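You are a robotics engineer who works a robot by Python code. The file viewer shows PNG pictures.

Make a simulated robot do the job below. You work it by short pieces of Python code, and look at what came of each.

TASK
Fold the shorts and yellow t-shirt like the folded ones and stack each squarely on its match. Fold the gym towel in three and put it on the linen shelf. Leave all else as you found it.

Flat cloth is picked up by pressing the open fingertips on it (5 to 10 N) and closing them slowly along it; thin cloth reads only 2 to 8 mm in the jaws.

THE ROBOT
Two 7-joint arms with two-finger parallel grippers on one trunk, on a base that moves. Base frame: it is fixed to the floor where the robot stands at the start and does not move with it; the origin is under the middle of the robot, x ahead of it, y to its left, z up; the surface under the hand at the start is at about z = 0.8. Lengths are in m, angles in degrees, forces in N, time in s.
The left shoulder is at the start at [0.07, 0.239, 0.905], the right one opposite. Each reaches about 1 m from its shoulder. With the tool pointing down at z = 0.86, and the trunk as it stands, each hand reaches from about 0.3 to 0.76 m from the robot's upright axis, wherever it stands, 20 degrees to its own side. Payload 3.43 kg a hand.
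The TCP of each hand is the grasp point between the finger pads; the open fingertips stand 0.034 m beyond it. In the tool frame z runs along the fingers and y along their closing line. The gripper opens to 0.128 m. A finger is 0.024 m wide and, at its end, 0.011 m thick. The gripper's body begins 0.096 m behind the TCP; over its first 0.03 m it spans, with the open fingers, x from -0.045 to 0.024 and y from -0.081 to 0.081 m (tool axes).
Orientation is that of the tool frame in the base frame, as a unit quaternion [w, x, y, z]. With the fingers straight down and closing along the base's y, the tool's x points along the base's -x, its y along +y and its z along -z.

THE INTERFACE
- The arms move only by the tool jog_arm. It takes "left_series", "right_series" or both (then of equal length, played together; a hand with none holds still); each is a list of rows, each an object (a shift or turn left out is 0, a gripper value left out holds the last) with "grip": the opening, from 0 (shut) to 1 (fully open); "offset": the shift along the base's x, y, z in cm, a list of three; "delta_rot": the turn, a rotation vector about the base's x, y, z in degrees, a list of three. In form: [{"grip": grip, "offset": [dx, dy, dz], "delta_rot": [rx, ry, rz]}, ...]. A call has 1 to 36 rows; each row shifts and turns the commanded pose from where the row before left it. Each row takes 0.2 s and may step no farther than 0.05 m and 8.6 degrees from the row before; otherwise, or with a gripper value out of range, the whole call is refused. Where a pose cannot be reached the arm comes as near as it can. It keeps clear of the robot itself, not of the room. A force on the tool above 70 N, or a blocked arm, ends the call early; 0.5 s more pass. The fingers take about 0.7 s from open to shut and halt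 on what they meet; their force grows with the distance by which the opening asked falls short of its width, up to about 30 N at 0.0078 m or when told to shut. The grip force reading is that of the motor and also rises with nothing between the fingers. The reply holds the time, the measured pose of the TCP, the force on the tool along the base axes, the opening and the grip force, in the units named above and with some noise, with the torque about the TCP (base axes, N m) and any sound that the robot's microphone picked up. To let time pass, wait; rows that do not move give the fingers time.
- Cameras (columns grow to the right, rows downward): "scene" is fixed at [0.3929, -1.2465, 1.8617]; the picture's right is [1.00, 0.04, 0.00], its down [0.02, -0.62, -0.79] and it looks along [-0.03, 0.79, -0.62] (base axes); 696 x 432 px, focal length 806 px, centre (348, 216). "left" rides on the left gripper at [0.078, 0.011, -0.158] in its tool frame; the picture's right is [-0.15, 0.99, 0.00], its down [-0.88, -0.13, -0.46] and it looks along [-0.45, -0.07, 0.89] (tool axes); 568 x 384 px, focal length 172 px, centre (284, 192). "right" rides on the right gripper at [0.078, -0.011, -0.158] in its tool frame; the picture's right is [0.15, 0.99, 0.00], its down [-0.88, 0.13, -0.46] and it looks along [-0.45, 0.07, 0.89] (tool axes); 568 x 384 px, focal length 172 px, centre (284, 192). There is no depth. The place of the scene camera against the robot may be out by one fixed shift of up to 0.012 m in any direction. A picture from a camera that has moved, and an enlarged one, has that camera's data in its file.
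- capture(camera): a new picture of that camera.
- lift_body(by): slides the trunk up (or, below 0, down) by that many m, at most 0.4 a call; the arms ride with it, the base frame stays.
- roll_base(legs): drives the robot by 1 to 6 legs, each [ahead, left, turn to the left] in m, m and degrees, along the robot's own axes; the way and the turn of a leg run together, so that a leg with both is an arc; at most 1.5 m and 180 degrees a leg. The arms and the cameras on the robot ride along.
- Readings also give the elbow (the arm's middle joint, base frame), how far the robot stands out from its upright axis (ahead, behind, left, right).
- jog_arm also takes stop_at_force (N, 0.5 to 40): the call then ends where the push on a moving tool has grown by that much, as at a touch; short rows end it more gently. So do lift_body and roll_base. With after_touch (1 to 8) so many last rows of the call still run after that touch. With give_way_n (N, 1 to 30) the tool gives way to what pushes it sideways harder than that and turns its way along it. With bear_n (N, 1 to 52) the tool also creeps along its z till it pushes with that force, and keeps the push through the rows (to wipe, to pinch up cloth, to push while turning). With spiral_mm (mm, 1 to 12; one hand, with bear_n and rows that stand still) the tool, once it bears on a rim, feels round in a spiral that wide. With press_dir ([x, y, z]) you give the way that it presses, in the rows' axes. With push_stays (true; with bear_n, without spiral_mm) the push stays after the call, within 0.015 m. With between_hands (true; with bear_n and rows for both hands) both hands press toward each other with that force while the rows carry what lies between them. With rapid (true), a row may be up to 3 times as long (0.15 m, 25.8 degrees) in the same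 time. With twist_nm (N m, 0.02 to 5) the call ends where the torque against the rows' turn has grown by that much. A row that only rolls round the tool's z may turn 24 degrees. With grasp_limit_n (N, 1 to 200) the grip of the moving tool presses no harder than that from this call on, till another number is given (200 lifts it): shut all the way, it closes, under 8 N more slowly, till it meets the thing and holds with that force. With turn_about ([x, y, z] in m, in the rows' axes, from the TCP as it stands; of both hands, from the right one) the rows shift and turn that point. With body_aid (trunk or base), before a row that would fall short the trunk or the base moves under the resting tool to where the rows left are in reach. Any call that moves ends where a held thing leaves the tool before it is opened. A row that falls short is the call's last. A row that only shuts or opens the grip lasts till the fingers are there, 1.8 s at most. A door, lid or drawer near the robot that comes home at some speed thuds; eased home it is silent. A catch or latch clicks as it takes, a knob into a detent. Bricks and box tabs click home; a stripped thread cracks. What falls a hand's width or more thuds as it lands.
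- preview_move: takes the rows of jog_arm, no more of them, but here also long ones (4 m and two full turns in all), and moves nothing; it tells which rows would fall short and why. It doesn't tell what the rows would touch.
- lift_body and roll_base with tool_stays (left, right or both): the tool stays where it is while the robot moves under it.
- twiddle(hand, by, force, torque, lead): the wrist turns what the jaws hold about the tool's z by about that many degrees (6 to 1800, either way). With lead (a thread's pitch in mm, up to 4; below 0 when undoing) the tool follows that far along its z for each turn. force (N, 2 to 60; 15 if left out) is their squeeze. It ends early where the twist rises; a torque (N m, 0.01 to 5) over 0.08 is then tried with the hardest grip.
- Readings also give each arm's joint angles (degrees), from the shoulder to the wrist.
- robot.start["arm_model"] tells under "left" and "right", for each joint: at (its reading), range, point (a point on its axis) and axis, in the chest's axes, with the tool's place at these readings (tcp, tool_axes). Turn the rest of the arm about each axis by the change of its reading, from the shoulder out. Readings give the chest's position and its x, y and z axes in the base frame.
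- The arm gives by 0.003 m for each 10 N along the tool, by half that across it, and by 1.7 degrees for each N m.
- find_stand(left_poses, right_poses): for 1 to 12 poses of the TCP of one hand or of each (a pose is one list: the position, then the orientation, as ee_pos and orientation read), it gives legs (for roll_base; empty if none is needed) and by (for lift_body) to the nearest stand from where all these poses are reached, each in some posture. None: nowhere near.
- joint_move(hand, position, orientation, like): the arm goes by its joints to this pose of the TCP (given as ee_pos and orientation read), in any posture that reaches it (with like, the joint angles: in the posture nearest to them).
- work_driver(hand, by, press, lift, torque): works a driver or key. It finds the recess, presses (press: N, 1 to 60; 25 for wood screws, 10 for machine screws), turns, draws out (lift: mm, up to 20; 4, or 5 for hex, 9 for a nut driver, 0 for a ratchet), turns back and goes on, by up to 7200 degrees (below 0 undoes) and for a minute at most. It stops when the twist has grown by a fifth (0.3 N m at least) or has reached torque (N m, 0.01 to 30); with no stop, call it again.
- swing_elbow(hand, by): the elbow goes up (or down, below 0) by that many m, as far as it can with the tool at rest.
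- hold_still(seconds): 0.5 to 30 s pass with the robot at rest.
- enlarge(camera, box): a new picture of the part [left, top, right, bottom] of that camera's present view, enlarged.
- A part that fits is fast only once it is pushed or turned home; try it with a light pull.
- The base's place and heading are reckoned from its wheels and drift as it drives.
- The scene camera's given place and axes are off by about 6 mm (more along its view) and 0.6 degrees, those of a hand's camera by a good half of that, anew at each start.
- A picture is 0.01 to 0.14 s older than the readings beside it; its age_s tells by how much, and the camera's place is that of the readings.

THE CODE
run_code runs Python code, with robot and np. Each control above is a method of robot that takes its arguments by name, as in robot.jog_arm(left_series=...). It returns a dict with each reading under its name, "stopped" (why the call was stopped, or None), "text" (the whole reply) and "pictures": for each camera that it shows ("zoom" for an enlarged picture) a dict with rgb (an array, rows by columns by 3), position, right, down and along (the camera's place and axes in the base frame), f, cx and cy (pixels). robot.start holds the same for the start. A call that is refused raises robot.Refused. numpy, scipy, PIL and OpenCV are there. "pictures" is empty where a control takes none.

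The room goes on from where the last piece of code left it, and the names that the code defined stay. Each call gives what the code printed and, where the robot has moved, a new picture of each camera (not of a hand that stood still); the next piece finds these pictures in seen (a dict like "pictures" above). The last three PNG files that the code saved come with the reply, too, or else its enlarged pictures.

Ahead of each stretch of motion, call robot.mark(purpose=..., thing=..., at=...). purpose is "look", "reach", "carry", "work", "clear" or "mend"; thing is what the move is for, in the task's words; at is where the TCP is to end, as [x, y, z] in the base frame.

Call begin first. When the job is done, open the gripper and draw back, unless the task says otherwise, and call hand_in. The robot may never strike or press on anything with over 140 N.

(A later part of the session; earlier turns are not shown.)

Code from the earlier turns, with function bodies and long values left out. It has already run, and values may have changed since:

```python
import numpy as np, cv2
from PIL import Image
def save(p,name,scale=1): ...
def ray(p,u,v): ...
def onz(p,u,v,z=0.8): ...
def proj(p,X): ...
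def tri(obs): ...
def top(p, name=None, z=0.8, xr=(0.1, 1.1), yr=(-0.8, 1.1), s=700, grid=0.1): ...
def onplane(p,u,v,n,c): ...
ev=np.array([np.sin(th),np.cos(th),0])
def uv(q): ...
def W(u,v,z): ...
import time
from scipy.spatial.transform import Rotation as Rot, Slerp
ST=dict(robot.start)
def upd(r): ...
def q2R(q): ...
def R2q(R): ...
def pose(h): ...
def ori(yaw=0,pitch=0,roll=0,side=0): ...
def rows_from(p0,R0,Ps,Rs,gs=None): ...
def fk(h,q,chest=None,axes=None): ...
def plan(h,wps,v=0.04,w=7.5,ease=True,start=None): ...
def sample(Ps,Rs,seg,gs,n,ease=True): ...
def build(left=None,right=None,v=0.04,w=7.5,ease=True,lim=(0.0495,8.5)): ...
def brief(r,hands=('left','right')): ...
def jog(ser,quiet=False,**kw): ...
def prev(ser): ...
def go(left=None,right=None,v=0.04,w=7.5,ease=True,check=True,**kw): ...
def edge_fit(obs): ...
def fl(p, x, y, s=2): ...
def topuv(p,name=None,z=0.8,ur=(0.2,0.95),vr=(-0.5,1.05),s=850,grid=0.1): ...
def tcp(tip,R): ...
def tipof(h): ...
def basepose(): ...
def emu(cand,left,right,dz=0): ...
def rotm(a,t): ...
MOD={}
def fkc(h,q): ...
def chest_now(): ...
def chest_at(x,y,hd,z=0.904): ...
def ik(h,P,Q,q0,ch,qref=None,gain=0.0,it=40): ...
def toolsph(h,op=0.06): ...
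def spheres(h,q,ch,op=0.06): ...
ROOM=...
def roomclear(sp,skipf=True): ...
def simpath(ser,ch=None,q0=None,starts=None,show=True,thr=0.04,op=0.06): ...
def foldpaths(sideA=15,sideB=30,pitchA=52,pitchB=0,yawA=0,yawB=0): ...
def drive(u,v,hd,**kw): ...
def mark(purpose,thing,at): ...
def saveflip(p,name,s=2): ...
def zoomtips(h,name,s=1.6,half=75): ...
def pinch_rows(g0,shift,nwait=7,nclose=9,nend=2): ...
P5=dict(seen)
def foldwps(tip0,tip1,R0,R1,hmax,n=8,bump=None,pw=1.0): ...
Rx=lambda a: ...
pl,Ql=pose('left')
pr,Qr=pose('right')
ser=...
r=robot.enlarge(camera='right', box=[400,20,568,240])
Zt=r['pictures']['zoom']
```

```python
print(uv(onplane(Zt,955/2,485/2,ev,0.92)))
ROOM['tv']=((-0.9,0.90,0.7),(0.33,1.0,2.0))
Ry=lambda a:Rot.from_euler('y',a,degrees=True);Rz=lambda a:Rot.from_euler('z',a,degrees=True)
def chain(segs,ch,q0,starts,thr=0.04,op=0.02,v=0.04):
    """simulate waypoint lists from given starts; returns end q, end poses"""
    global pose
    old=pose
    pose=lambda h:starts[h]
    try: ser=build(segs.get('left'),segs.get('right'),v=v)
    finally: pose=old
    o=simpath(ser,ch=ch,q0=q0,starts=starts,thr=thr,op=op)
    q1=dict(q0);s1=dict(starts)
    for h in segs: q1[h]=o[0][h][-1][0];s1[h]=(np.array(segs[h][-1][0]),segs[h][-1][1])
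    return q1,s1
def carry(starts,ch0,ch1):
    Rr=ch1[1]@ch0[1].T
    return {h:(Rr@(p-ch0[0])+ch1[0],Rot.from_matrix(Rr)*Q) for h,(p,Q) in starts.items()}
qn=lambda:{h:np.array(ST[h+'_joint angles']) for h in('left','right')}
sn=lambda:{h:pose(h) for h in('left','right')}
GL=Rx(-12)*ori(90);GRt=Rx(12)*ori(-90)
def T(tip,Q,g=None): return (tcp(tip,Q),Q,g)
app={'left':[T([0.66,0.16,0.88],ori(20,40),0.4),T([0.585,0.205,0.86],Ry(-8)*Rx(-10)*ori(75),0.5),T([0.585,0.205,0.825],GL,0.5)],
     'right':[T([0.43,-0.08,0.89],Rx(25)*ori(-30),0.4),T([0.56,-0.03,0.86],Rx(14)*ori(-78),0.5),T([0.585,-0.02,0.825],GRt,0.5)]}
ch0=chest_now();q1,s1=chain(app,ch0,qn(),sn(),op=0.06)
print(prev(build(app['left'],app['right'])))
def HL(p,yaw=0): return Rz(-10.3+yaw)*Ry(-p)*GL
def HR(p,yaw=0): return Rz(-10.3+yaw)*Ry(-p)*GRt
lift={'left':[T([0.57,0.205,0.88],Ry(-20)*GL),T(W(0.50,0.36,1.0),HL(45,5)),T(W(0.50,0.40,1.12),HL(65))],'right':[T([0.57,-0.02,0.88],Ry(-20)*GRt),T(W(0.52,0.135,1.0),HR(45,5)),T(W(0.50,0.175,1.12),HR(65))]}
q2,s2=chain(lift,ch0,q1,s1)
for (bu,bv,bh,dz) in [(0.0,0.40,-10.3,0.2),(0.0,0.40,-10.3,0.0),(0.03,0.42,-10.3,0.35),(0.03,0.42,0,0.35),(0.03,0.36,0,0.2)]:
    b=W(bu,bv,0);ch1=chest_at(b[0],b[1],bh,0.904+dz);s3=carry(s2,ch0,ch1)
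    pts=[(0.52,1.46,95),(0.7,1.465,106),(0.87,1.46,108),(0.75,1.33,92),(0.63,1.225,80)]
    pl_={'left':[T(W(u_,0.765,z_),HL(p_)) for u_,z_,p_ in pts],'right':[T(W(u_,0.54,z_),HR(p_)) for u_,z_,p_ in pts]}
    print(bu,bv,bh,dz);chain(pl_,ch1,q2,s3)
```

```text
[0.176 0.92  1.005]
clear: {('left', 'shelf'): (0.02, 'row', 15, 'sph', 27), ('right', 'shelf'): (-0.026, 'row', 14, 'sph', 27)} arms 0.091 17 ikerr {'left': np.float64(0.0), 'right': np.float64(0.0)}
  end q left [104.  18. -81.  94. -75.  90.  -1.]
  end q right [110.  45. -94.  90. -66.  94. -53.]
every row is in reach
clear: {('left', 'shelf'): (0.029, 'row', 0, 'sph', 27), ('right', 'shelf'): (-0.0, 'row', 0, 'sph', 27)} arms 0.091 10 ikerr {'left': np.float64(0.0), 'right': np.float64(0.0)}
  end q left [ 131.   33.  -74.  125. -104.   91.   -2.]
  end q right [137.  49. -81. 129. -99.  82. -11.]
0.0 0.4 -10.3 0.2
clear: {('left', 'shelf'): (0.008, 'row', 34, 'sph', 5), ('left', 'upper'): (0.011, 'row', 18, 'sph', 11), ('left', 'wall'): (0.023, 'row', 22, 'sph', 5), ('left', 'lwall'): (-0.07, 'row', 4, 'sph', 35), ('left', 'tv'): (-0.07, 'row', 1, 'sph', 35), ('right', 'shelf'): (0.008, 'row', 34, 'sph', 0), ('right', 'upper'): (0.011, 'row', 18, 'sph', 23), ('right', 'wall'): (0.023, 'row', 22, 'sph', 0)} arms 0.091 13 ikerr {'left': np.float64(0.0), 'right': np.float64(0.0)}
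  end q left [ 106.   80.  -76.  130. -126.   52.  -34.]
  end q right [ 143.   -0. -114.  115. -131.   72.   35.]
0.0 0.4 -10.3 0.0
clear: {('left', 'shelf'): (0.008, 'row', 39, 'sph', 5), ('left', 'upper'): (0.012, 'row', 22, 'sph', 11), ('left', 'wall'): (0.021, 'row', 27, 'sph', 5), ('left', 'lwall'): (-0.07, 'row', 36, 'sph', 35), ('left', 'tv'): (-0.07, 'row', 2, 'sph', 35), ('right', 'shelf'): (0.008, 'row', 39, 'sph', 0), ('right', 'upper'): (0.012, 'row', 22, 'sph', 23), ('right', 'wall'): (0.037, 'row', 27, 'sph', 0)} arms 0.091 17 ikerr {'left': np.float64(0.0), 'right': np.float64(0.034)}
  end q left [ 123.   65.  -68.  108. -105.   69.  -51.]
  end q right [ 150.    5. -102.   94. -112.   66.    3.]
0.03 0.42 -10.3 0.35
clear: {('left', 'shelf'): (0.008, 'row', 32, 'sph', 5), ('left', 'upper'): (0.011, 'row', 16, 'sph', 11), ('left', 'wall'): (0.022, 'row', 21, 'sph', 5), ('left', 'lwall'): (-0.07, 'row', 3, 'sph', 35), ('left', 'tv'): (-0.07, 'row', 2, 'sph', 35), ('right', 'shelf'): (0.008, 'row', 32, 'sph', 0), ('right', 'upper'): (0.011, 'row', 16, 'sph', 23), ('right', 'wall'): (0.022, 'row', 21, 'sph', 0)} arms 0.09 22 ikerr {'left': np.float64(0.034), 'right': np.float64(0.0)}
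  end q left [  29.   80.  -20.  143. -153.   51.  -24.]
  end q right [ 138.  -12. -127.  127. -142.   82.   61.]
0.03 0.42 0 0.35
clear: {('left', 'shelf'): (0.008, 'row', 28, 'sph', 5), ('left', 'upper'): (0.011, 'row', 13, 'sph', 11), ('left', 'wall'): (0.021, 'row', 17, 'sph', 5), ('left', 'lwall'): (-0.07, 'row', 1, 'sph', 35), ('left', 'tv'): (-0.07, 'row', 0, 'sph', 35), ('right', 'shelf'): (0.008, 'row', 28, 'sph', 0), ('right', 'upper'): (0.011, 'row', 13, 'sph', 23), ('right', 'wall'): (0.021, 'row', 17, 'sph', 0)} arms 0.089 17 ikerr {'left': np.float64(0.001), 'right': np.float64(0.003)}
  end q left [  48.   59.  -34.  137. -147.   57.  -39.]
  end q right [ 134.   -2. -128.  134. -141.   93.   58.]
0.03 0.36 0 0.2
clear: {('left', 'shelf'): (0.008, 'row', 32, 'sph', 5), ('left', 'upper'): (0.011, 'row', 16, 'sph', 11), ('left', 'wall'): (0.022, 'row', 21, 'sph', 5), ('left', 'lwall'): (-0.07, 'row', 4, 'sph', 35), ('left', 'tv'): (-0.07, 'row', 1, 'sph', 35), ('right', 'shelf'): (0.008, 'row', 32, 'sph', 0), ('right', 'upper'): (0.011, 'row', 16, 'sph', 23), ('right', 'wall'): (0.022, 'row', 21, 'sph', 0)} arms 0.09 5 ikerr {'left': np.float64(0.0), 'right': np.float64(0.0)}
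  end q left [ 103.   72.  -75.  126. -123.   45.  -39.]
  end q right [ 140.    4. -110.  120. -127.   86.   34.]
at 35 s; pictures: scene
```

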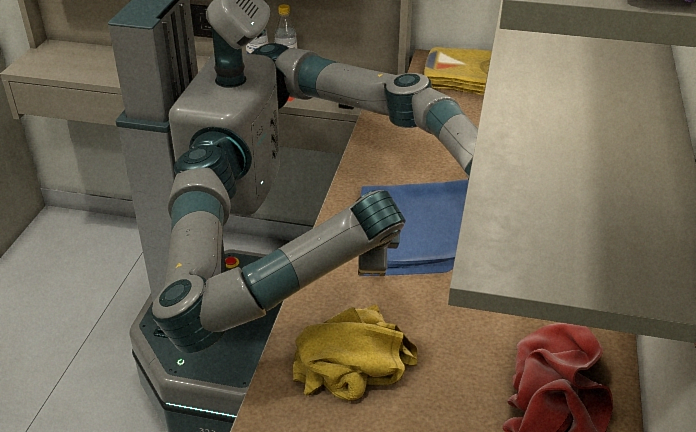

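```python
import io,contextlib
def chainq(segs,ch,q0,starts,op=0.02,v=0.05):
    global pose
    old=pose;pose=lambda h:starts[h]
    try: ser=build(segs.get('left'),segs.get('right'),v=v)
    finally: pose=old
    o=simpath(ser,ch=ch,q0=q0,starts=starts,show=False,op=op)
    q1=dict(q0);s1=dict(starts)
    for h in segs: q1[h]=o[0][h][-1][0];s1[h]=(np.array(segs[h][-1][0]),segs[h][-1][1])
    return q1,s1,o
def margin(h,L_):
    rg=MOD[h][5];Q=np.array([a[0] for a in L_]);m=np.minimum(Q-rg[:,0],rg[:,1]-Q);return round(m.min()),int(m.min(0).argmin())+1
GL=Rx(12)*ori(90);GRt=Rx(22)*ori(-90)
app={'left':[T([0.66,0.16,0.87],Rx(15)*ori(20,40),0.4),T([0.585,0.205,0.84],Ry(-12)*Rx(12)*ori(75),0.5),T([0.585,0.205,0.82],GL,0.5)],
     'right':[T([0.43,-0.08,0.87],Rx(30)*ori(-30),0.4),T([0.57,-0.025,0.84],Ry(-12)*Rx(24)*ori(-78),0.5),T([0.585,-0.02,0.82],GRt,0.5)]}
q1,s1=chain(app,ch0,qn(),sn(),op=0.06)
print(prev(build(app['left'],app['right'])))
lift={'left':[T([0.57,0.205,0.87],Ry(-20)*GL),T(W(0.50,0.34,1.0),HL(45,5)),T(W(0.50,0.36,1.12),HL(60))],'right':[T([0.57,-0.02,0.87],Ry(-20)*GRt),T(W(0.52,0.115,1.0),HR(45,5)),T(W(0.50,0.135,1.12),HR(60))]}
q2,s2=chain(lift,ch0,q1,s1)
for (bu,bv,bh,dz) in [(-0.03,0.3,10,0.1),(-0.03,0.3,10,0.3),(0.0,0.25,20,0.1),(0.0,0.25,20,0.3),(-0.05,0.33,20,0.2),(-0.03,0.35,0,0.1),(-0.03,0.25,10,0.2),(-0.08,0.33,20,0.1)]:
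    b=W(bu,bv,0);ch1=chest_at(b[0],b[1],bh,0.904+dz);s3=carry(s2,ch0,ch1)
    pts=[(0.52,1.46,90),(0.7,1.465,106),(0.87,1.46,108),(0.75,1.33,92),(0.63,1.225,80)]
    pl_={'left':[T(W(u_,0.765,z_),HL(p_)) for u_,z_,p_ in pts],'right':[T(W(u_,0.54,z_),HR(p_)) for u_,z_,p_ in pts]}
    _,_,o=chainq(pl_,ch1,q2,s3)
    print((bu,bv,bh,dz),'start',uv(s3['left'][0]),uv(s3['right'][0]),'tv',o[1][('left','tv')],'lw',o[1][('left','lwall')][0],'arms',round(o[2],3),'err',[round(max(a[1] for a in o[0][h]),3) for h in o[0]],[margin(h,o[0][h]) for h in o[0]])
```

```text
clear: {('left', 'shelf'): (0.016, 'row', 17, 'sph', 27), ('right', 'shelf'): (0.017, 'row', 15, 'sph', 27)} arms 0.052 17 ikerr {'left': np.float64(0.0), 'right': np.float64(0.0)}
  end q left [ 117.    3. -102.   78.  -63.   98.   -8.]
  end q right [107.  49. -92.  88. -60.  90. -58.]
every row is in reach
clear: {('left', 'shelf'): (0.021, 'row', 0, 'sph', 27), ('right', 'shelf'): (0.014, 'row', 1, 'sph', 27)} arms 0.052 4 ikerr {'left': np.float64(0.0), 'right': np.float64(0.0)}
  end q left [152.  13. -98. 109. -89.  95.   6.]
  end q right [133.  59. -77. 124. -88.  74. -27.]
(-0.03, 0.3, 10, 0.1) start [0.439 0.493 1.236] [0.52  0.277 1.235] tv (-0.057, 'row', 34, 'sph', 35) lw 0.028 arms 0.044 err [np.float64(0.017), np.float64(0.0)] [(7, 4), (13, 5)]
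(-0.03, 0.3, 10, 0.3) start [0.439 0.493 1.436] [0.52  0.277 1.435] tv (-0.07, 'row', 6, 'sph', 35) lw -0.019 arms 0.044 err [np.float64(0.083), np.float64(0.015)] [(0, 2), (0, 3)]
(0.0, 0.25, 20, 0.1) start [0.428 0.522 1.236] [0.546 0.323 1.235] tv (0.006, 'row', 10, 'sph', 35) lw 0.091 arms 0.039 err [np.float64(0.265), np.float64(0.0)] [(0, 4), (11, 5)]
(0.0, 0.25, 20, 0.3) start [0.428 0.522 1.436] [0.546 0.323 1.435] tv (-0.048, 'row', 10, 'sph', 35) lw 0.037 arms 0.044 err [np.float64(0.017), np.float64(0.002)] [(0, 5), (0, 5)]
(-0.05, 0.33, 20, 0.2) start [0.378 0.602 1.336] [0.496 0.403 1.335] tv (-0.07, 'row', 24, 'sph', 35) lw -0.007 arms 0.042 err [np.float64(0.045), np.float64(0.001)] [(0, 5), (0, 5)]
(-0.03, 0.35, 0, 0.1) start [0.466 0.459 1.236] [0.508 0.232 1.235] tv (-0.07, 'row', 9, 'sph', 35) lw -0.034 arms 0.047 err [np.float64(0.0), np.float64(0.0)] [(12, 5), (15, 5)]
(-0.03, 0.25, 10, 0.2) start [0.439 0.443 1.336] [0.52  0.227 1.335] tv (-0.061, 'row', 33, 'sph', 35) lw 0.024 arms 0.044 err [np.float64(0.0), np.float64(0.0)] [(1, 5), (7, 5)]
(-0.08, 0.33, 20, 0.1) start [0.348 0.602 1.236] [0.466 0.403 1.235] tv (-0.02, 'row', 8, 'sph', 35) lw 0.065 arms 0.04 err [np.float64(0.099), np.float64(0.0)] [(1, 3), (12, 5)]
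at 35 s; pictures: scene
```

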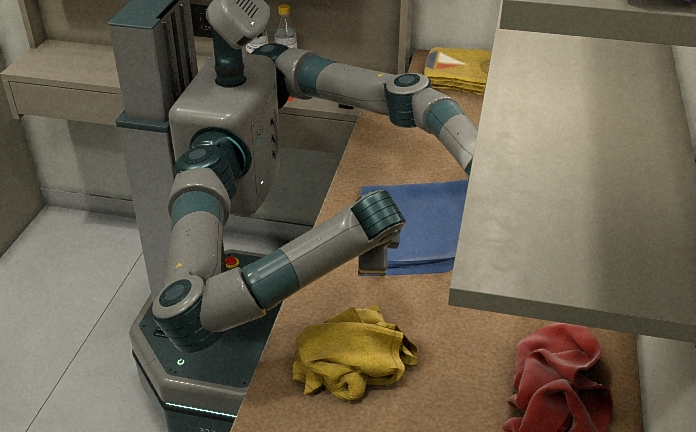

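```python
def swivel(h,q,ch,dirn,steps=200,P=None,Q=None):
    """walk the null space; dirn=+1 elbow up, -1 elbow down (first step). returns list of q"""
    c,C=ch;rg=MOD[h][5];t,R,Pp,A=fkc(h,q)
    if P is None: P=C@t+c;Q=Rot.from_matrix(C@R)
    out=[np.array(q)];prevn=None
    for k in range(steps):
        t,R,Pp,A=fkc(h,q);J=np.vstack([np.cross(A,t-Pp).T,A.T]);n=np.linalg.svd(J)[2][-1]
        if prevn is None:
            dz=fkc(h,q+n)[2][3][2]-Pp[3][2];n=n*np.sign(dz)*dirn
        elif n@prevn<0:n=-n
        prevn=n;q=q+n*3
        for _ in range(2):
            t,R,Pp,A=fkc(h,q);E=C.T@Q.as_matrix()@R.T
            e=np.concatenate([C.T@(P-c)-t,0.5*np.array([E[2,1]-E[1,2],E[0,2]-E[2,0],E[1,0]-E[0,1]])]);J=np.vstack([np.cross(A,t-Pp).T,A.T])
            q=q+np.degrees(np.linalg.pinv(J)@e)
        if (q<rg[:,0]+3).any() or (q>rg[:,1]-3).any():break
        out.append(q.copy())
    return out
def elb(h,q,ch): return uv(ch[1]@fkc(h,q)[2][3]+ch[0])
b=W(-0.04,0.335,0)
for dz in (0.0,0.2,0.35):
  ch1=chest_at(b[0],b[1],-10.3,0.904+dz)
  for p_,z_ in ((75,1.3),(90,1.46)):
    s3=carry(s2,ch0,ch1)
    q3,s4,o=chainq({'left':[T(W(0.52,0.45,z_),HL(p_))]},ch1,q2,s3)
    sw=swivel('left',q3['left'],ch1,-1)
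    print(dz,p_,z_,len(sw),np.round(sw[0]),elb('left',sw[0],ch1),'->',np.round(sw[-1]),elb('left',sw[-1],ch1),'maxv',round(max(elb('left',q,ch1)[1] for q in sw),3))
```

```text
0.0 75 1.3 14 [ 158.   23.  -98.   99. -100.   92.  -13.] [0.181 0.71  1.282] -> [ 141.   21.  -73.   99. -115.  112.  -19.] [0.277 0.702 1.23 ] maxv 0.712
0.0 90 1.46 23 [ 160.   18.  -94.   81. -113.   88.  -24.] [0.174 0.677 1.295] -> [ 136.   11.  -53.   81. -146.  112.  -43.] [0.307 0.632 1.226] maxv 0.678
0.2 75 1.3 12 [ 151.   24. -105.  129. -109.   94.   18.] [0.228 0.718 1.456] -> [ 134.   25.  -86.  129. -115.  111.   11.] [0.313 0.728 1.387] maxv 0.729
0.2 90 1.46 15 [ 158.   24. -104.  117. -117.   92.    8.] [0.183 0.724 1.476] -> [ 137.   25.  -78.  117. -129.  112.   -5.] [0.293 0.726 1.406] maxv 0.731
0.35 75 1.3 1 [ 141.   15. -116.  142. -121.   99.   43.] [0.302 0.66  1.573] -> [ 141.   15. -116.  142. -121.   99.   43.] [0.302 0.66  1.573] maxv 0.66
0.35 90 1.46 9 [ 152.   20. -111.  136. -124.  100.   32.] [0.232 0.695 1.613] -> [ 139.   23.  -98.  136. -128.  111.   23.] [0.294 0.714 1.56 ] maxv 0.714
at 35 s; pictures: none, as the robot has not moved
```

```python
def placepath(vL=0.765,dv=0.225,pf=55):
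    pts=[(0.55,-0.22,1.465,88),(0.72,-0.12,1.465,104),(0.86,0,1.46,108),(0.75,0,1.33,85),(0.63,0,1.222,pf),(0.60,-0.01,1.25,pf),(0.56,-0.15,1.27,pf)]
    return {'left':[T(W(u_,vL+d_,z_),HL(p_)) for u_,d_,z_,p_ in pts],'right':[T(W(u_,vL-dv+d_,z_),HR(p_)) for u_,d_,z_,p_ in pts]}
res=[];t0=time.time()
for bu,bv,bh in [(-0.04,0.335,-10.3),(-0.04,0.335,0),(-0.04,0.3,5),(0,0.25,0),(0,0.25,10),(0.02,0.2,10),(0.02,0.25,18),(0.05,0.2,18),(0.05,0.15,10),(-0.02,0.3,12)]:
  for dz in (0.05,0.15,0.25):
    b=W(bu,bv,0);ch1=chest_at(b[0],b[1],bh,0.904+dz);s3=carry(s2,ch0,ch1)
    _,_,o=chainq(placepath(),ch1,q2,s3,v=0.05)
    print((bu,bv,bh,dz),'tv',o[1][('left','tv')][::2],'arms',round(o[2],3),'err',[float(round(max(a[1] for a in o[0][h]),3)) for h in o[0]],[margin(h,o[0][h]) for h in o[0]])
print(time.time()-t0)
```

```text
(-0.04, 0.335, -10.3, 0.05) tv (-0.061, 30, 35) arms 0.052 err [0.0, 0.047] [(11, 1), (0, 2)]
(-0.04, 0.335, -10.3, 0.15) tv (-0.07, 23, 35) arms 0.052 err [0.0, 0.0] [(4, 5), (7, 2)]
(-0.04, 0.335, -10.3, 0.25) tv (-0.07, 18, 35) arms 0.048 err [0.061, 0.009] [(0, 5), (0, 5)]
(-0.04, 0.335, 0, 0.05) tv (-0.037, 30, 35) arms 0.048 err [0.0, 0.005] [(13, 1), (8, 4)]
(-0.04, 0.335, 0, 0.15) tv (-0.043, 24, 35) arms 0.049 err [0.0, 0.0] [(5, 5), (7, 5)]
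(-0.04, 0.335, 0, 0.25) tv (-0.07, 20, 35) arms 0.047 err [0.034, 0.01] [(0, 5), (0, 5)]
(-0.04, 0.3, 5, 0.05) tv (0.021, 30, 35) arms 0.045 err [0.027, 0.002] [(4, 4), (8, 4)]
(-0.04, 0.3, 5, 0.15) tv (-0.014, 24, 35) arms 0.048 err [0.0, 0.0] [(7, 5), (7, 5)]
(-0.04, 0.3, 5, 0.25) tv (-0.07, 22, 35) arms 0.048 err [0.053, 0.0] [(0, 5), (0, 5)]
(0, 0.25, 0, 0.05) tv (0.002, 30, 35) arms 0.047 err [0.0, 0.02] [(12, 1), (2, 2)]
(0, 0.25, 0, 0.15) tv (-0.024, 26, 35) arms 0.047 err [0.0, 0.0] [(6, 5), (9, 5)]
(0, 0.25, 0, 0.25) tv (-0.057, 25, 35) arms 0.048 err [0.02, 0.0] [(0, 5), (5, 5)]
(0, 0.25, 10, 0.05) tv (0.039, 30, 35) arms 0.043 err [0.022, 0.0] [(3, 4), (16, 6)]
(0, 0.25, 10, 0.15) tv (0.016, 24, 35) arms 0.047 err [0.0, 0.0] [(8, 5), (8, 5)]
(0, 0.25, 10, 0.25) tv (-0.048, 27, 35) arms 0.047 err [0.04, 0.0] [(0, 5), (4, 5)]
(0.02, 0.2, 10, 0.05) tv (0.06, 30, 35) arms 0.044 err [0.026, 0.0] [(3, 4), (12, 2)]
(0.02, 0.2, 10, 0.15) tv (0.052, 25, 35) arms 0.049 err [0.0, 0.0] [(10, 5), (9, 5)]
(0.02, 0.2, 10, 0.25) tv (0.012, 27, 35) arms 0.049 err [0.007, 0.0] [(0, 5), (6, 5)]
(0.02, 0.25, 18, 0.05) tv (0.06, 31, 35) arms 0.043 err [0.038, 0.0] [(5, 4), (11, 6)]
(0.02, 0.25, 18, 0.15) tv (0.042, 25, 35) arms 0.046 err [0.0, 0.0] [(9, 5), (7, 5)]
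(0.02, 0.25, 18, 0.25) tv (-0.035, 28, 35) arms 0.046 err [0.036, 0.0] [(0, 5), (4, 5)]
(0.05, 0.2, 18, 0.05) tv (0.122, 13, 35) arms 0.041 err [0.195, 0.0] [(0, 4), (11, 6)]
(0.05, 0.2, 18, 0.15) tv (0.075, 25, 35) arms 0.051 err [0.0, 0.0] [(10, 5), (8, 5)]
(0.05, 0.2, 18, 0.25) tv (0.015, 28, 35) arms 0.051 err [0.006, 0.0] [(0, 5), (6, 5)]
(0.05, 0.15, 10, 0.05) tv (0.085, 31, 35) arms 0.05 err [0.017, 0.015] [(8, 4), (1, 2)]
(0.05, 0.15, 10, 0.15) tv (0.089, 28, 35) arms 0.052 err [0.0, 0.0] [(10, 1), (11, 5)]
(0.05, 0.15, 10, 0.25) tv (0.017, 26, 35) arms 0.052 err [0.0, 0.0] [(3, 5), (8, 5)]
(-0.02, 0.3, 12, 0.05) tv (0.093, 13, 35) arms 0.044 err [0.177, 0.0] [(0, 4), (15, 6)]
(-0.02, 0.3, 12, 0.15) tv (0.001, 24, 35) arms 0.044 err [0.0, 0.0] [(8, 5), (6, 5)]
(-0.02, 0.3, 12, 0.25) tv (-0.069, 26, 35) arms 0.044 err [0.053, 0.0] [(0, 5), (0, 5)]
3.53240966796875
at 35 s; pictures: none, as the robot has not moved
```

```python
app={'left':[T([0.68,0.14,0.87],Rx(15)*ori(18,42),0.4),T([0.59,0.195,0.845],Ry(-14)*Rx(12)*ori(74),0.5),T([0.585,0.20,0.83],Ry(-5)*GL,0.5)],
     'right':[T([0.43,-0.08,0.865],Rx(30)*ori(-30),0.4),T([0.565,-0.025,0.845],Ry(-14)*Rx(24)*ori(-76),0.5),T([0.585,-0.02,0.83],Ry(-5)*GRt,0.5)]}
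ser=build(app['left'],app['right']);print(prev(ser));o=simpath(ser)
mark('reach','the shorts',app['right'][-1][0])
r=jog(ser)
for h in('left','right'):print(roomclear(spheres(h,ST[h+'_joint angles'],chest_now())))
```

```text
every row is in reach
clear: {('left', 'shelf'): (0.02, 'row', 16, 'sph', 27), ('right', 'shelf'): (0.015, 'row', 15, 'sph', 27)} arms 0.048 16 ikerr {'left': np.float64(0.0), 'right': np.float64(0.0)}
  end q left [ 118.    2. -100.   81.  -67.   98.   -4.]
  end q right [108.  51. -91.  92. -62.  87. -57.]
t 39.7 stopped: None
  left [0.5818, 0.1935, 0.8635] uv [0.538 0.294 0.864] F [0.0, -0.1, 0.5] open 0.063 gf 0.1 elb [0.497, 0.479, 1.12] q [121.1, 2.4, -104.4, 82.4, -63.5, 94.4, -4.5]
  right [0.5825, -0.0325, 0.8611] uv [0.579 0.072 0.861] F [-1.2, -0.2, -0.9] open 0.063 gf 0.0 elb [0.267, -0.266, 1.004] q [109.6, 50.3, -92.3, 92.0, -61.1, 86.5, -57.9]
   left joints allow a turn about the tool's z of [170.0, -200.0];   right joints allow a turn about the tool's z of [250.0, -120.0];   trunk travel left (down, up) [-0.385, 0.555];   robot x, y, heading [0.0194, 0.3392, -10.2];   chest position [0.0252, 0.3357, 0.9045];
{'table': (0.142, 40), 'side': (0.231, 39), 'shelf': (0.019, 27), 'upper': (0.358, 27), 'wall': (0.286, 10), 'lwall': (0.335, 42), 'tv': (0.25, 42), 'desk': (0.144, 42)}
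{'table': (0.117, 39), 'side': (0.628, 42), 'shelf': (0.01, 27), 'upper': (0.367, 27), 'wall': (0.233, 23), 'lwall': (0.814, 42), 'tv': (0.729, 42), 'desk': (0.57, 42)}
at 40 s; pictures: scene, right, left
```

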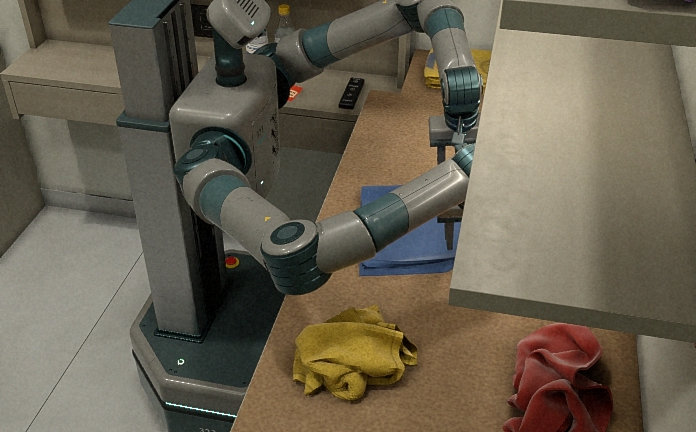

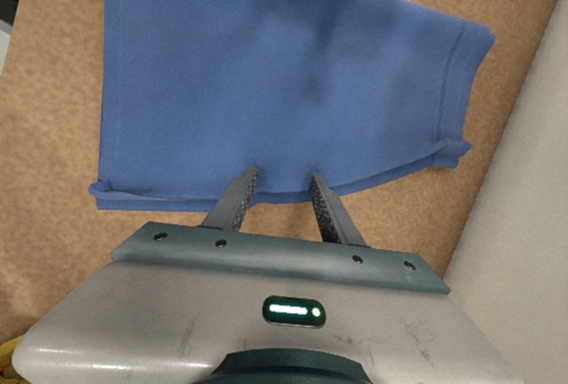

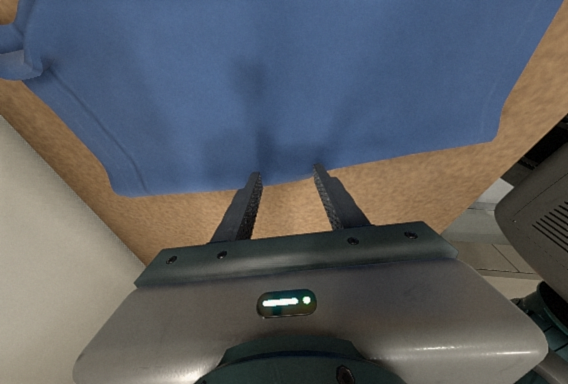

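```python
P8=dict(seen)
a=top(P8['left'],z=0.81,xr=(0.33,0.92),yr=(-0.13,0.3),s=1500,grid=0.05);b=top(P8['right'],z=0.81,xr=(0.33,0.92),yr=(-0.13,0.3),s=1500,grid=0.05)
Image.fromarray(np.hstack([a,b])).save('a.png')
r=robot.enlarge(camera='right', box=[80,160,180,228]);save(r['pictures']['zoom'],'b.png',1.5)
r=robot.enlarge(camera='right', box=[400,115,500,183]);z1=r['pictures']['zoom']['rgb']
r=robot.enlarge(camera='left', box=[0,20,100,88]);z2=r['pictures']['zoom']['rgb']
Image.fromarray(np.hstack([z1,z2])).save('c.png')
```

```text
at 40 s; pictures: a.png, b.png, c.png
```

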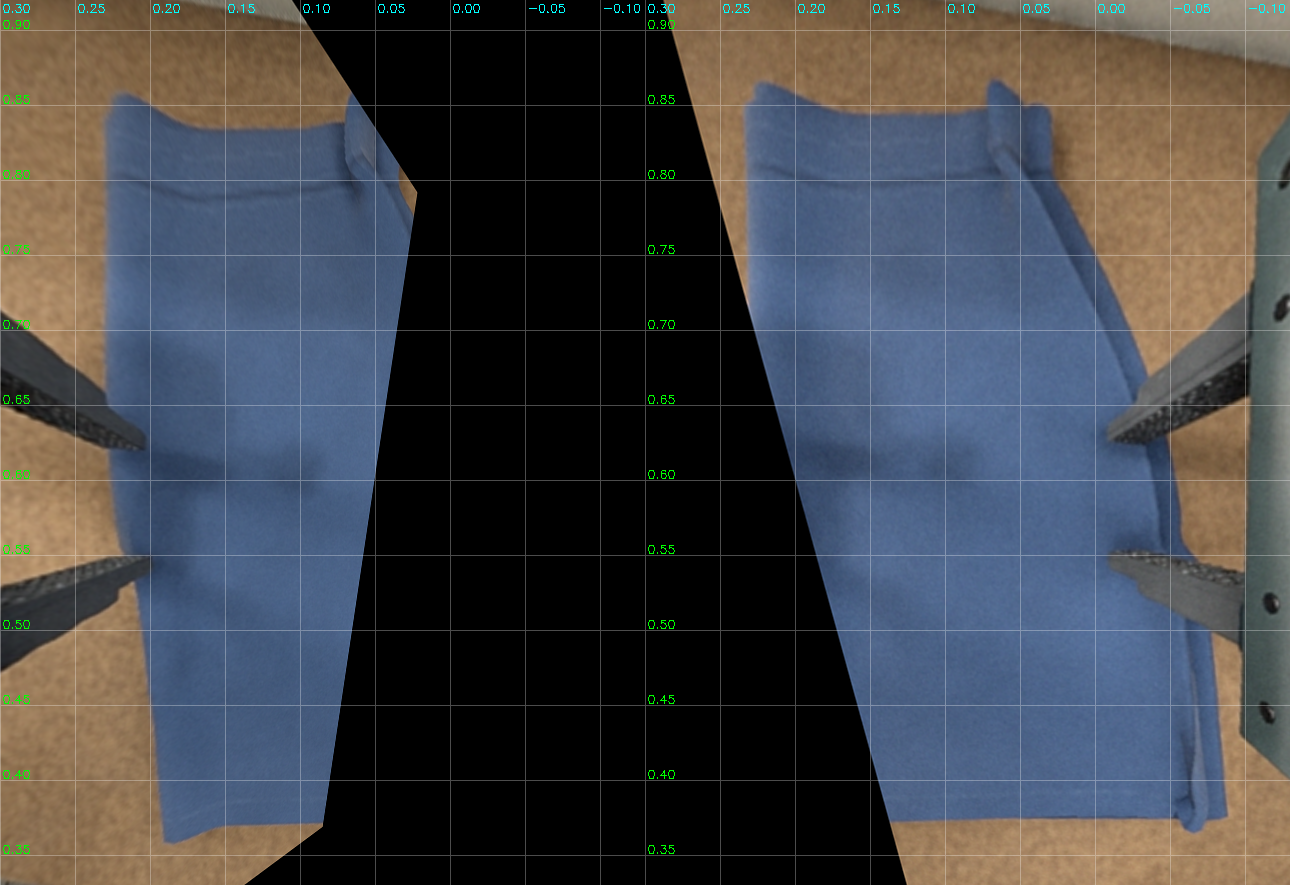

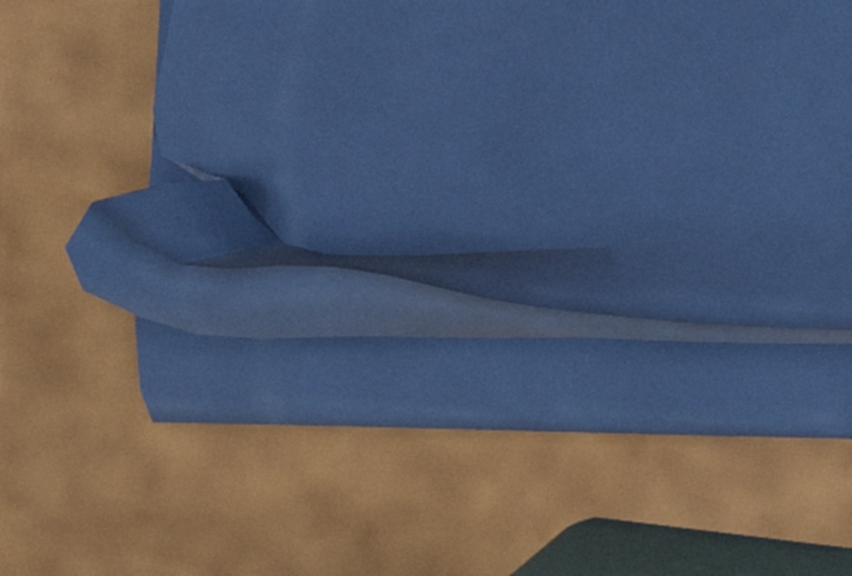

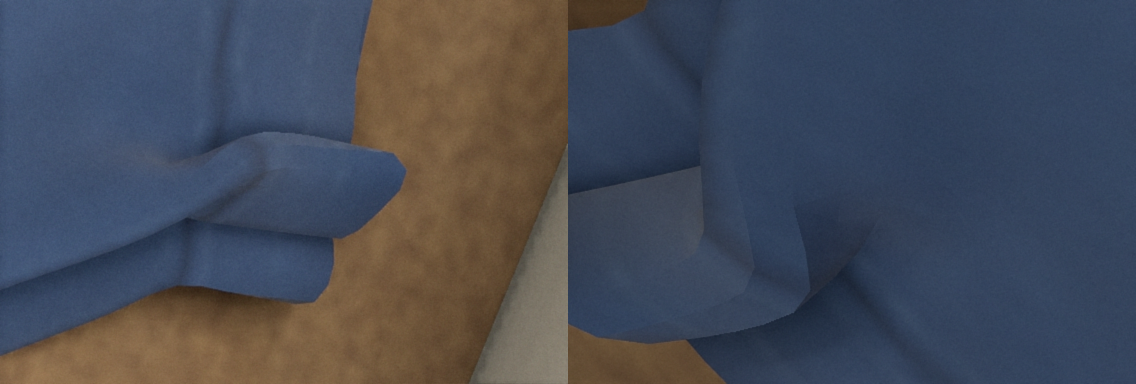

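```python
a=T([0.578,0.204,0.815],GL,0.5);b=T([0.578,-0.013,0.815],GRt,0.5)
mark('reach','the shorts',b[0]-[0,0,0.008])
r=go([a],[b],v=0.01,quiet=True)
rows=pinch_rows(0.5,[0,0,0],nwait=7,nclose=10,nend=3)
r=jog({'left_series':rows,'right_series':rows},bear_n=8,press_dir=[0,0,-1])
print(tipof('left'),tipof('right'))
zoomtips('left','a.png');zoomtips('right','b.png');
```

```text
t 50.2 stopped: None
  left [0.5781, 0.1962, 0.8398] uv [0.534 0.296 0.84 ] F [-0.5, -0.9, 8.1] open 0.0032 gf 9.3 elb [0.51, 0.481, 1.098] q [117.8, 3.0, -104.2, 81.5, -62.1, 94.6, -6.2]
  right [0.5771, -0.0253, 0.8399] uv [0.572 0.078 0.84 ] F [-2.7, 1.1, 7.9] open 0.0067 gf 3.2 elb [0.277, -0.261, 0.994] q [107.3, 49.1, -92.7, 90.9, -59.6, 87.9, -56.7]
   left joints allow a turn about the tool's z of [170.0, -200.0];   right joints allow a turn about the tool's z of [250.0, -120.0];   trunk travel left (down, up) [-0.385, 0.555];   robot x, y, heading [0.0194, 0.3392, -10.2];   chest position [0.024, 0.3363, 0.9046];
[0.578 0.203 0.807] [ 0.577 -0.012  0.808]
at 50 s; pictures: scene, right, left, a.png, b.png
```

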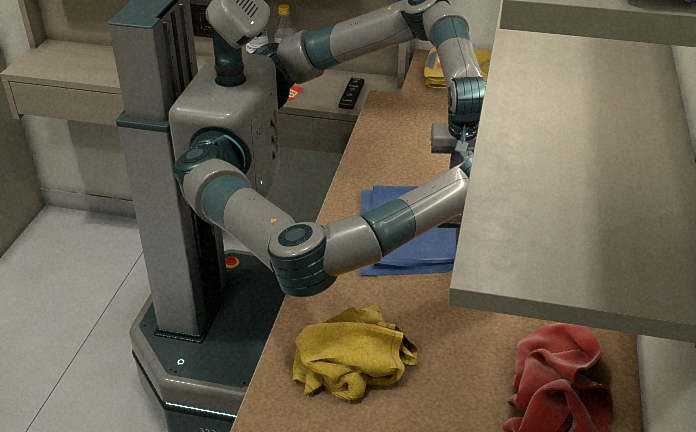

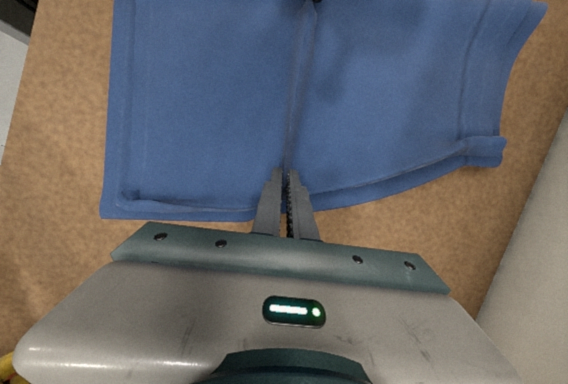

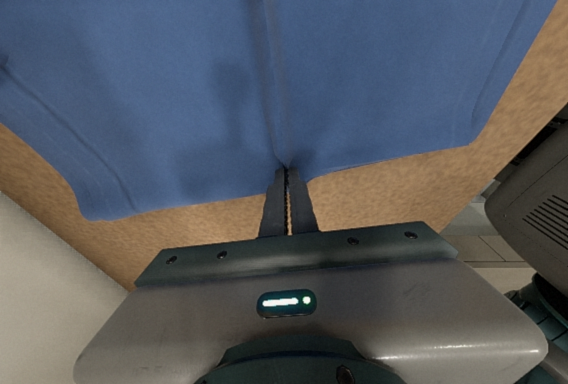

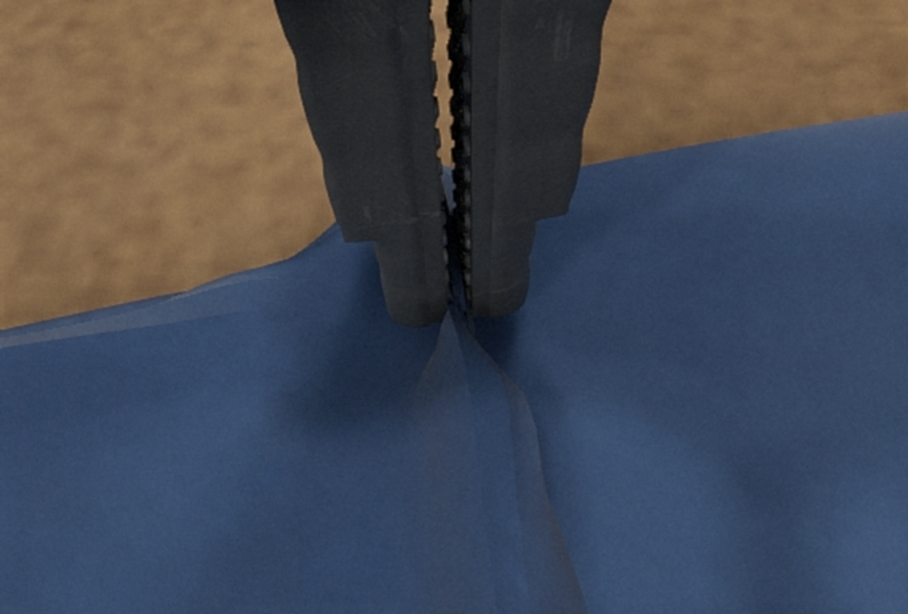

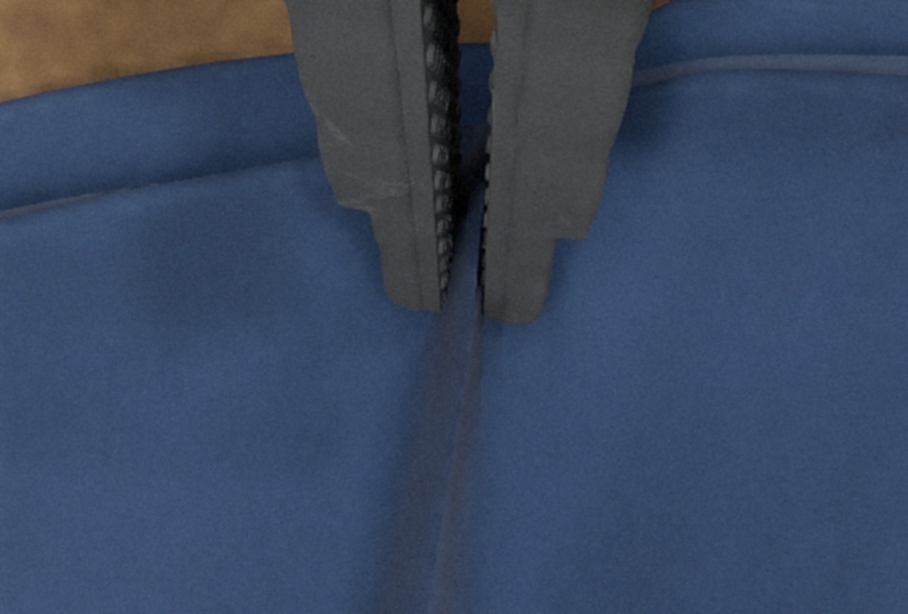

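```python
P9=dict(seen)
a=top(P9['left'],z=0.806,xr=(0.33,0.92),yr=(-0.13,0.3),s=1500,grid=0.05);b=top(P9['right'],z=0.806,xr=(0.33,0.92),yr=(-0.13,0.3),s=1500,grid=0.05)
Image.fromarray(np.hstack([a,b])).save('a.png')
r=robot.enlarge(camera='left', box=[300,20,560,196]);saveflip(r['pictures']['zoom'],'b.png',2)
r=robot.enlarge(camera='left', box=[50,90,290,252]);saveflip(r['pictures']['zoom'],'c.png',2)
```

```text
at 50 s; pictures: a.png, b.png, c.png
```

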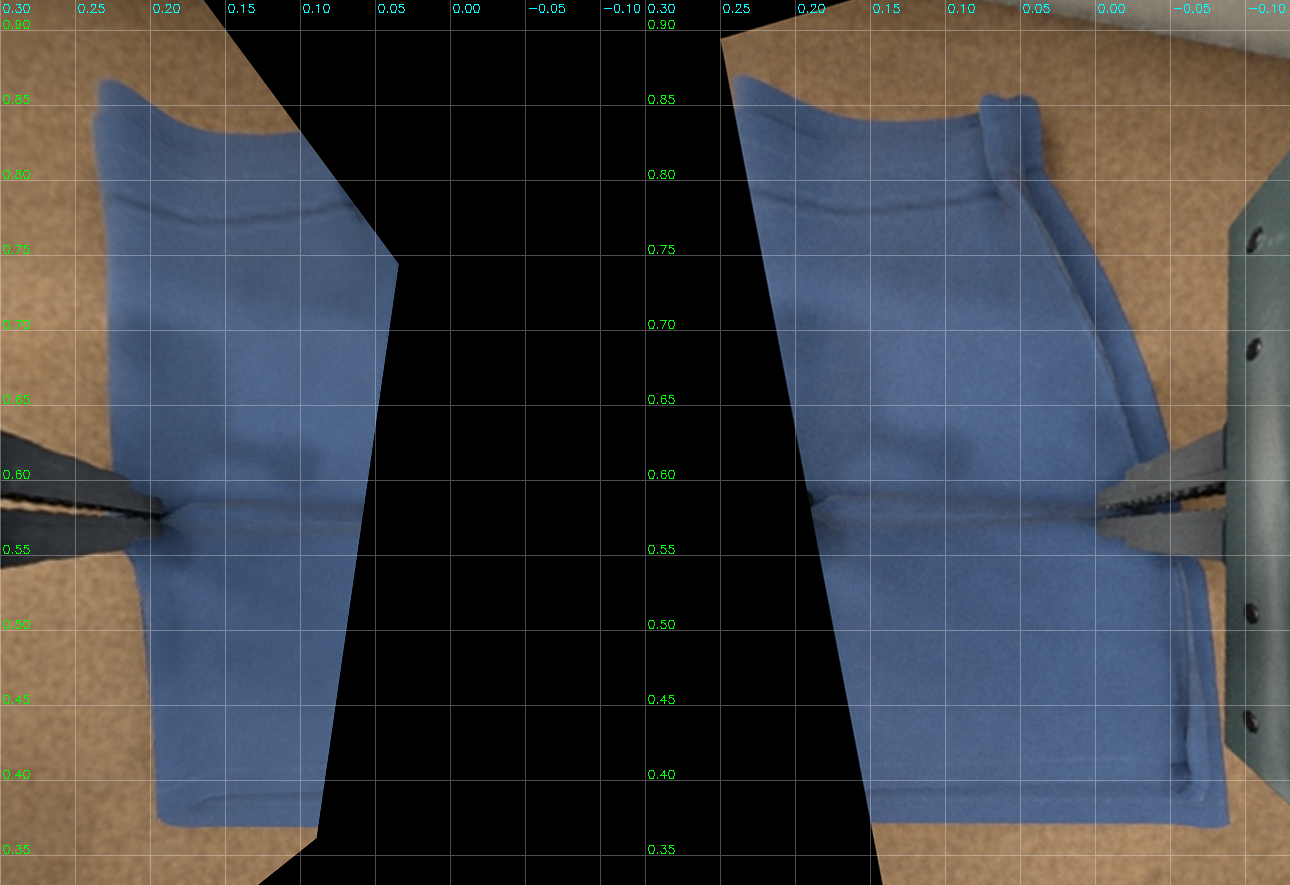

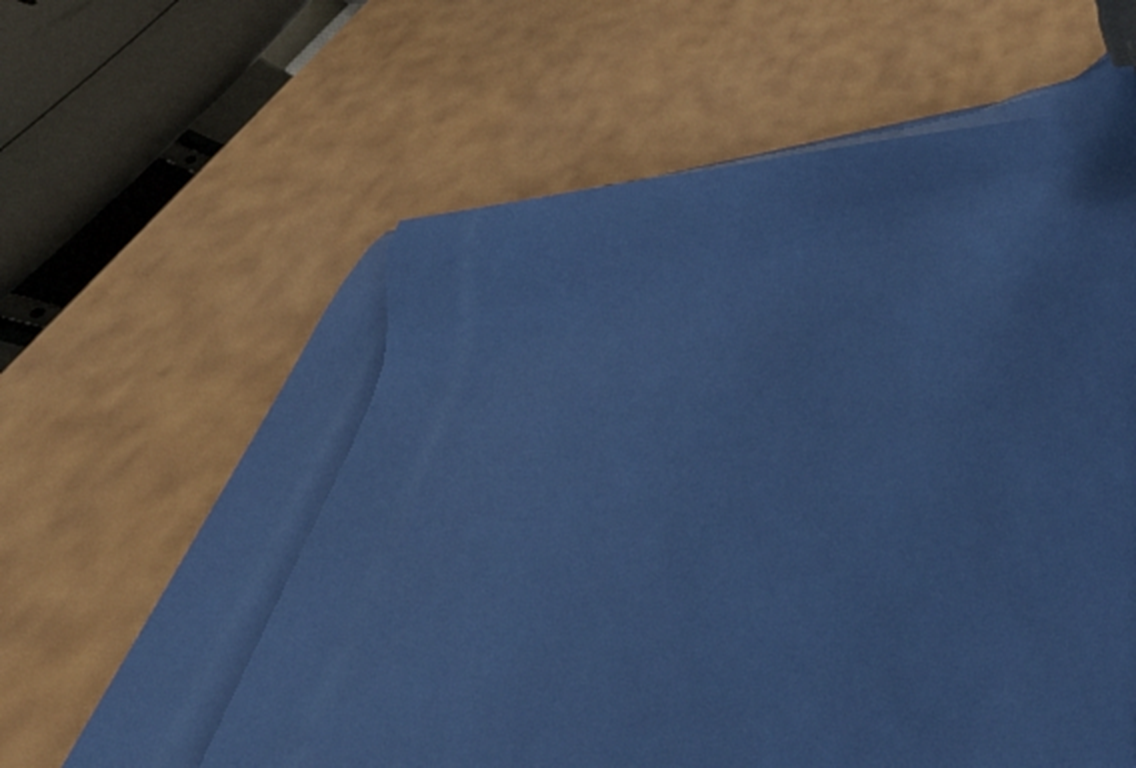

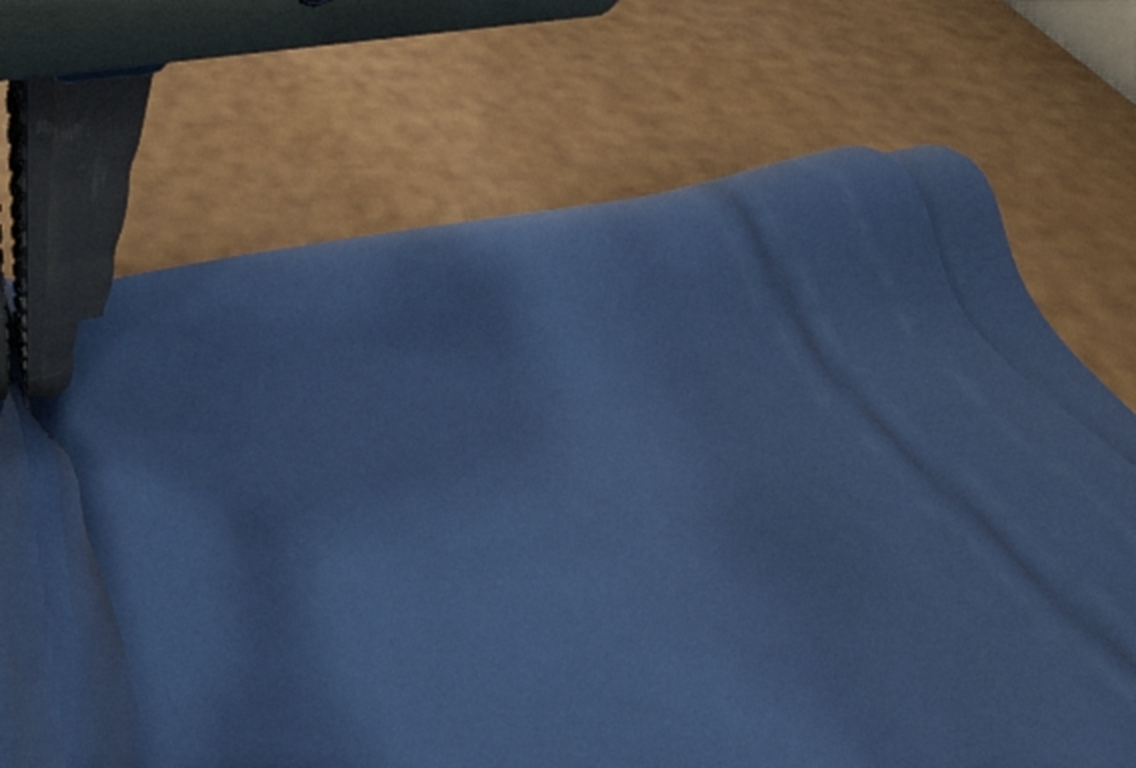

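```python
mark('mend','the shorts',pose('right')[0]+[0.01,-0.022,0.012])
rows=[{'offset':[0,0,0],'grip':float(g)} for g in np.linspace(0.08,0.47,8)]+[{'offset':[0,0,0]}]
r=jog({'left_series':rows,'right_series':rows},bear_n=4,press_dir=[0,0,-1],quiet=True)
print(tipof('left'),tipof('right'))
GL=ori(90);GRt=Rz(6)*Rx(20)*ori(-90)
r=go([T([0.58,0.206,0.821],Rx(8)*GL,0.46),T([0.588,0.218,0.817],GL,0.45)],[T([0.58,-0.017,0.824],GRt,0.46),T([0.588,-0.034,0.819],GRt,0.45)],v=0.01)
P9=dict(left=robot.capture(camera='left')['pictures']['left'],right=robot.capture(camera='right')['pictures']['right'])
a=top(P9['left'],z=0.806,xr=(0.33,0.92),yr=(-0.13,0.3),s=1500,grid=0.05);b=top(P9['right'],z=0.806,xr=(0.33,0.92),yr=(-0.13,0.3),s=1500,grid=0.05)
Image.fromarray(np.hstack([a,b])).save('c.png')
zoomtips('left','a.png');zoomtips('right','b.png');
```

```text
[0.578 0.203 0.807] [ 0.578 -0.013  0.809]
t 55.5 stopped: None
  left [0.5882, 0.2179, 0.8501] uv [0.54 0.32 0.85] F [-0.6, 0.0, -0.2] open 0.0566 gf 0.1 elb [0.52, 0.552, 1.094] q [117.2, 12.7, -100.4, 89.5, -63.7, 86.6, -6.0]
  right [0.589, -0.0459, 0.849] uv [0.588 0.06  0.849] F [-1.1, 0.2, -0.2] open 0.0566 gf 0.1 elb [0.289, -0.252, 0.999] q [107.6, 47.1, -92.0, 85.2, -60.6, 93.4, -65.0]
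   left joints allow a turn about the tool's z of [170.0, -210.0];   right joints allow a turn about the tool's z of [260.0, -110.0];   trunk travel left (down, up) [-0.385, 0.555];   robot x, y, heading [0.0194, 0.3392, -10.2];   chest position [0.0253, 0.336, 0.9045];
at 56 s; pictures: scene, right, left, c.png, a.png, b.png
```

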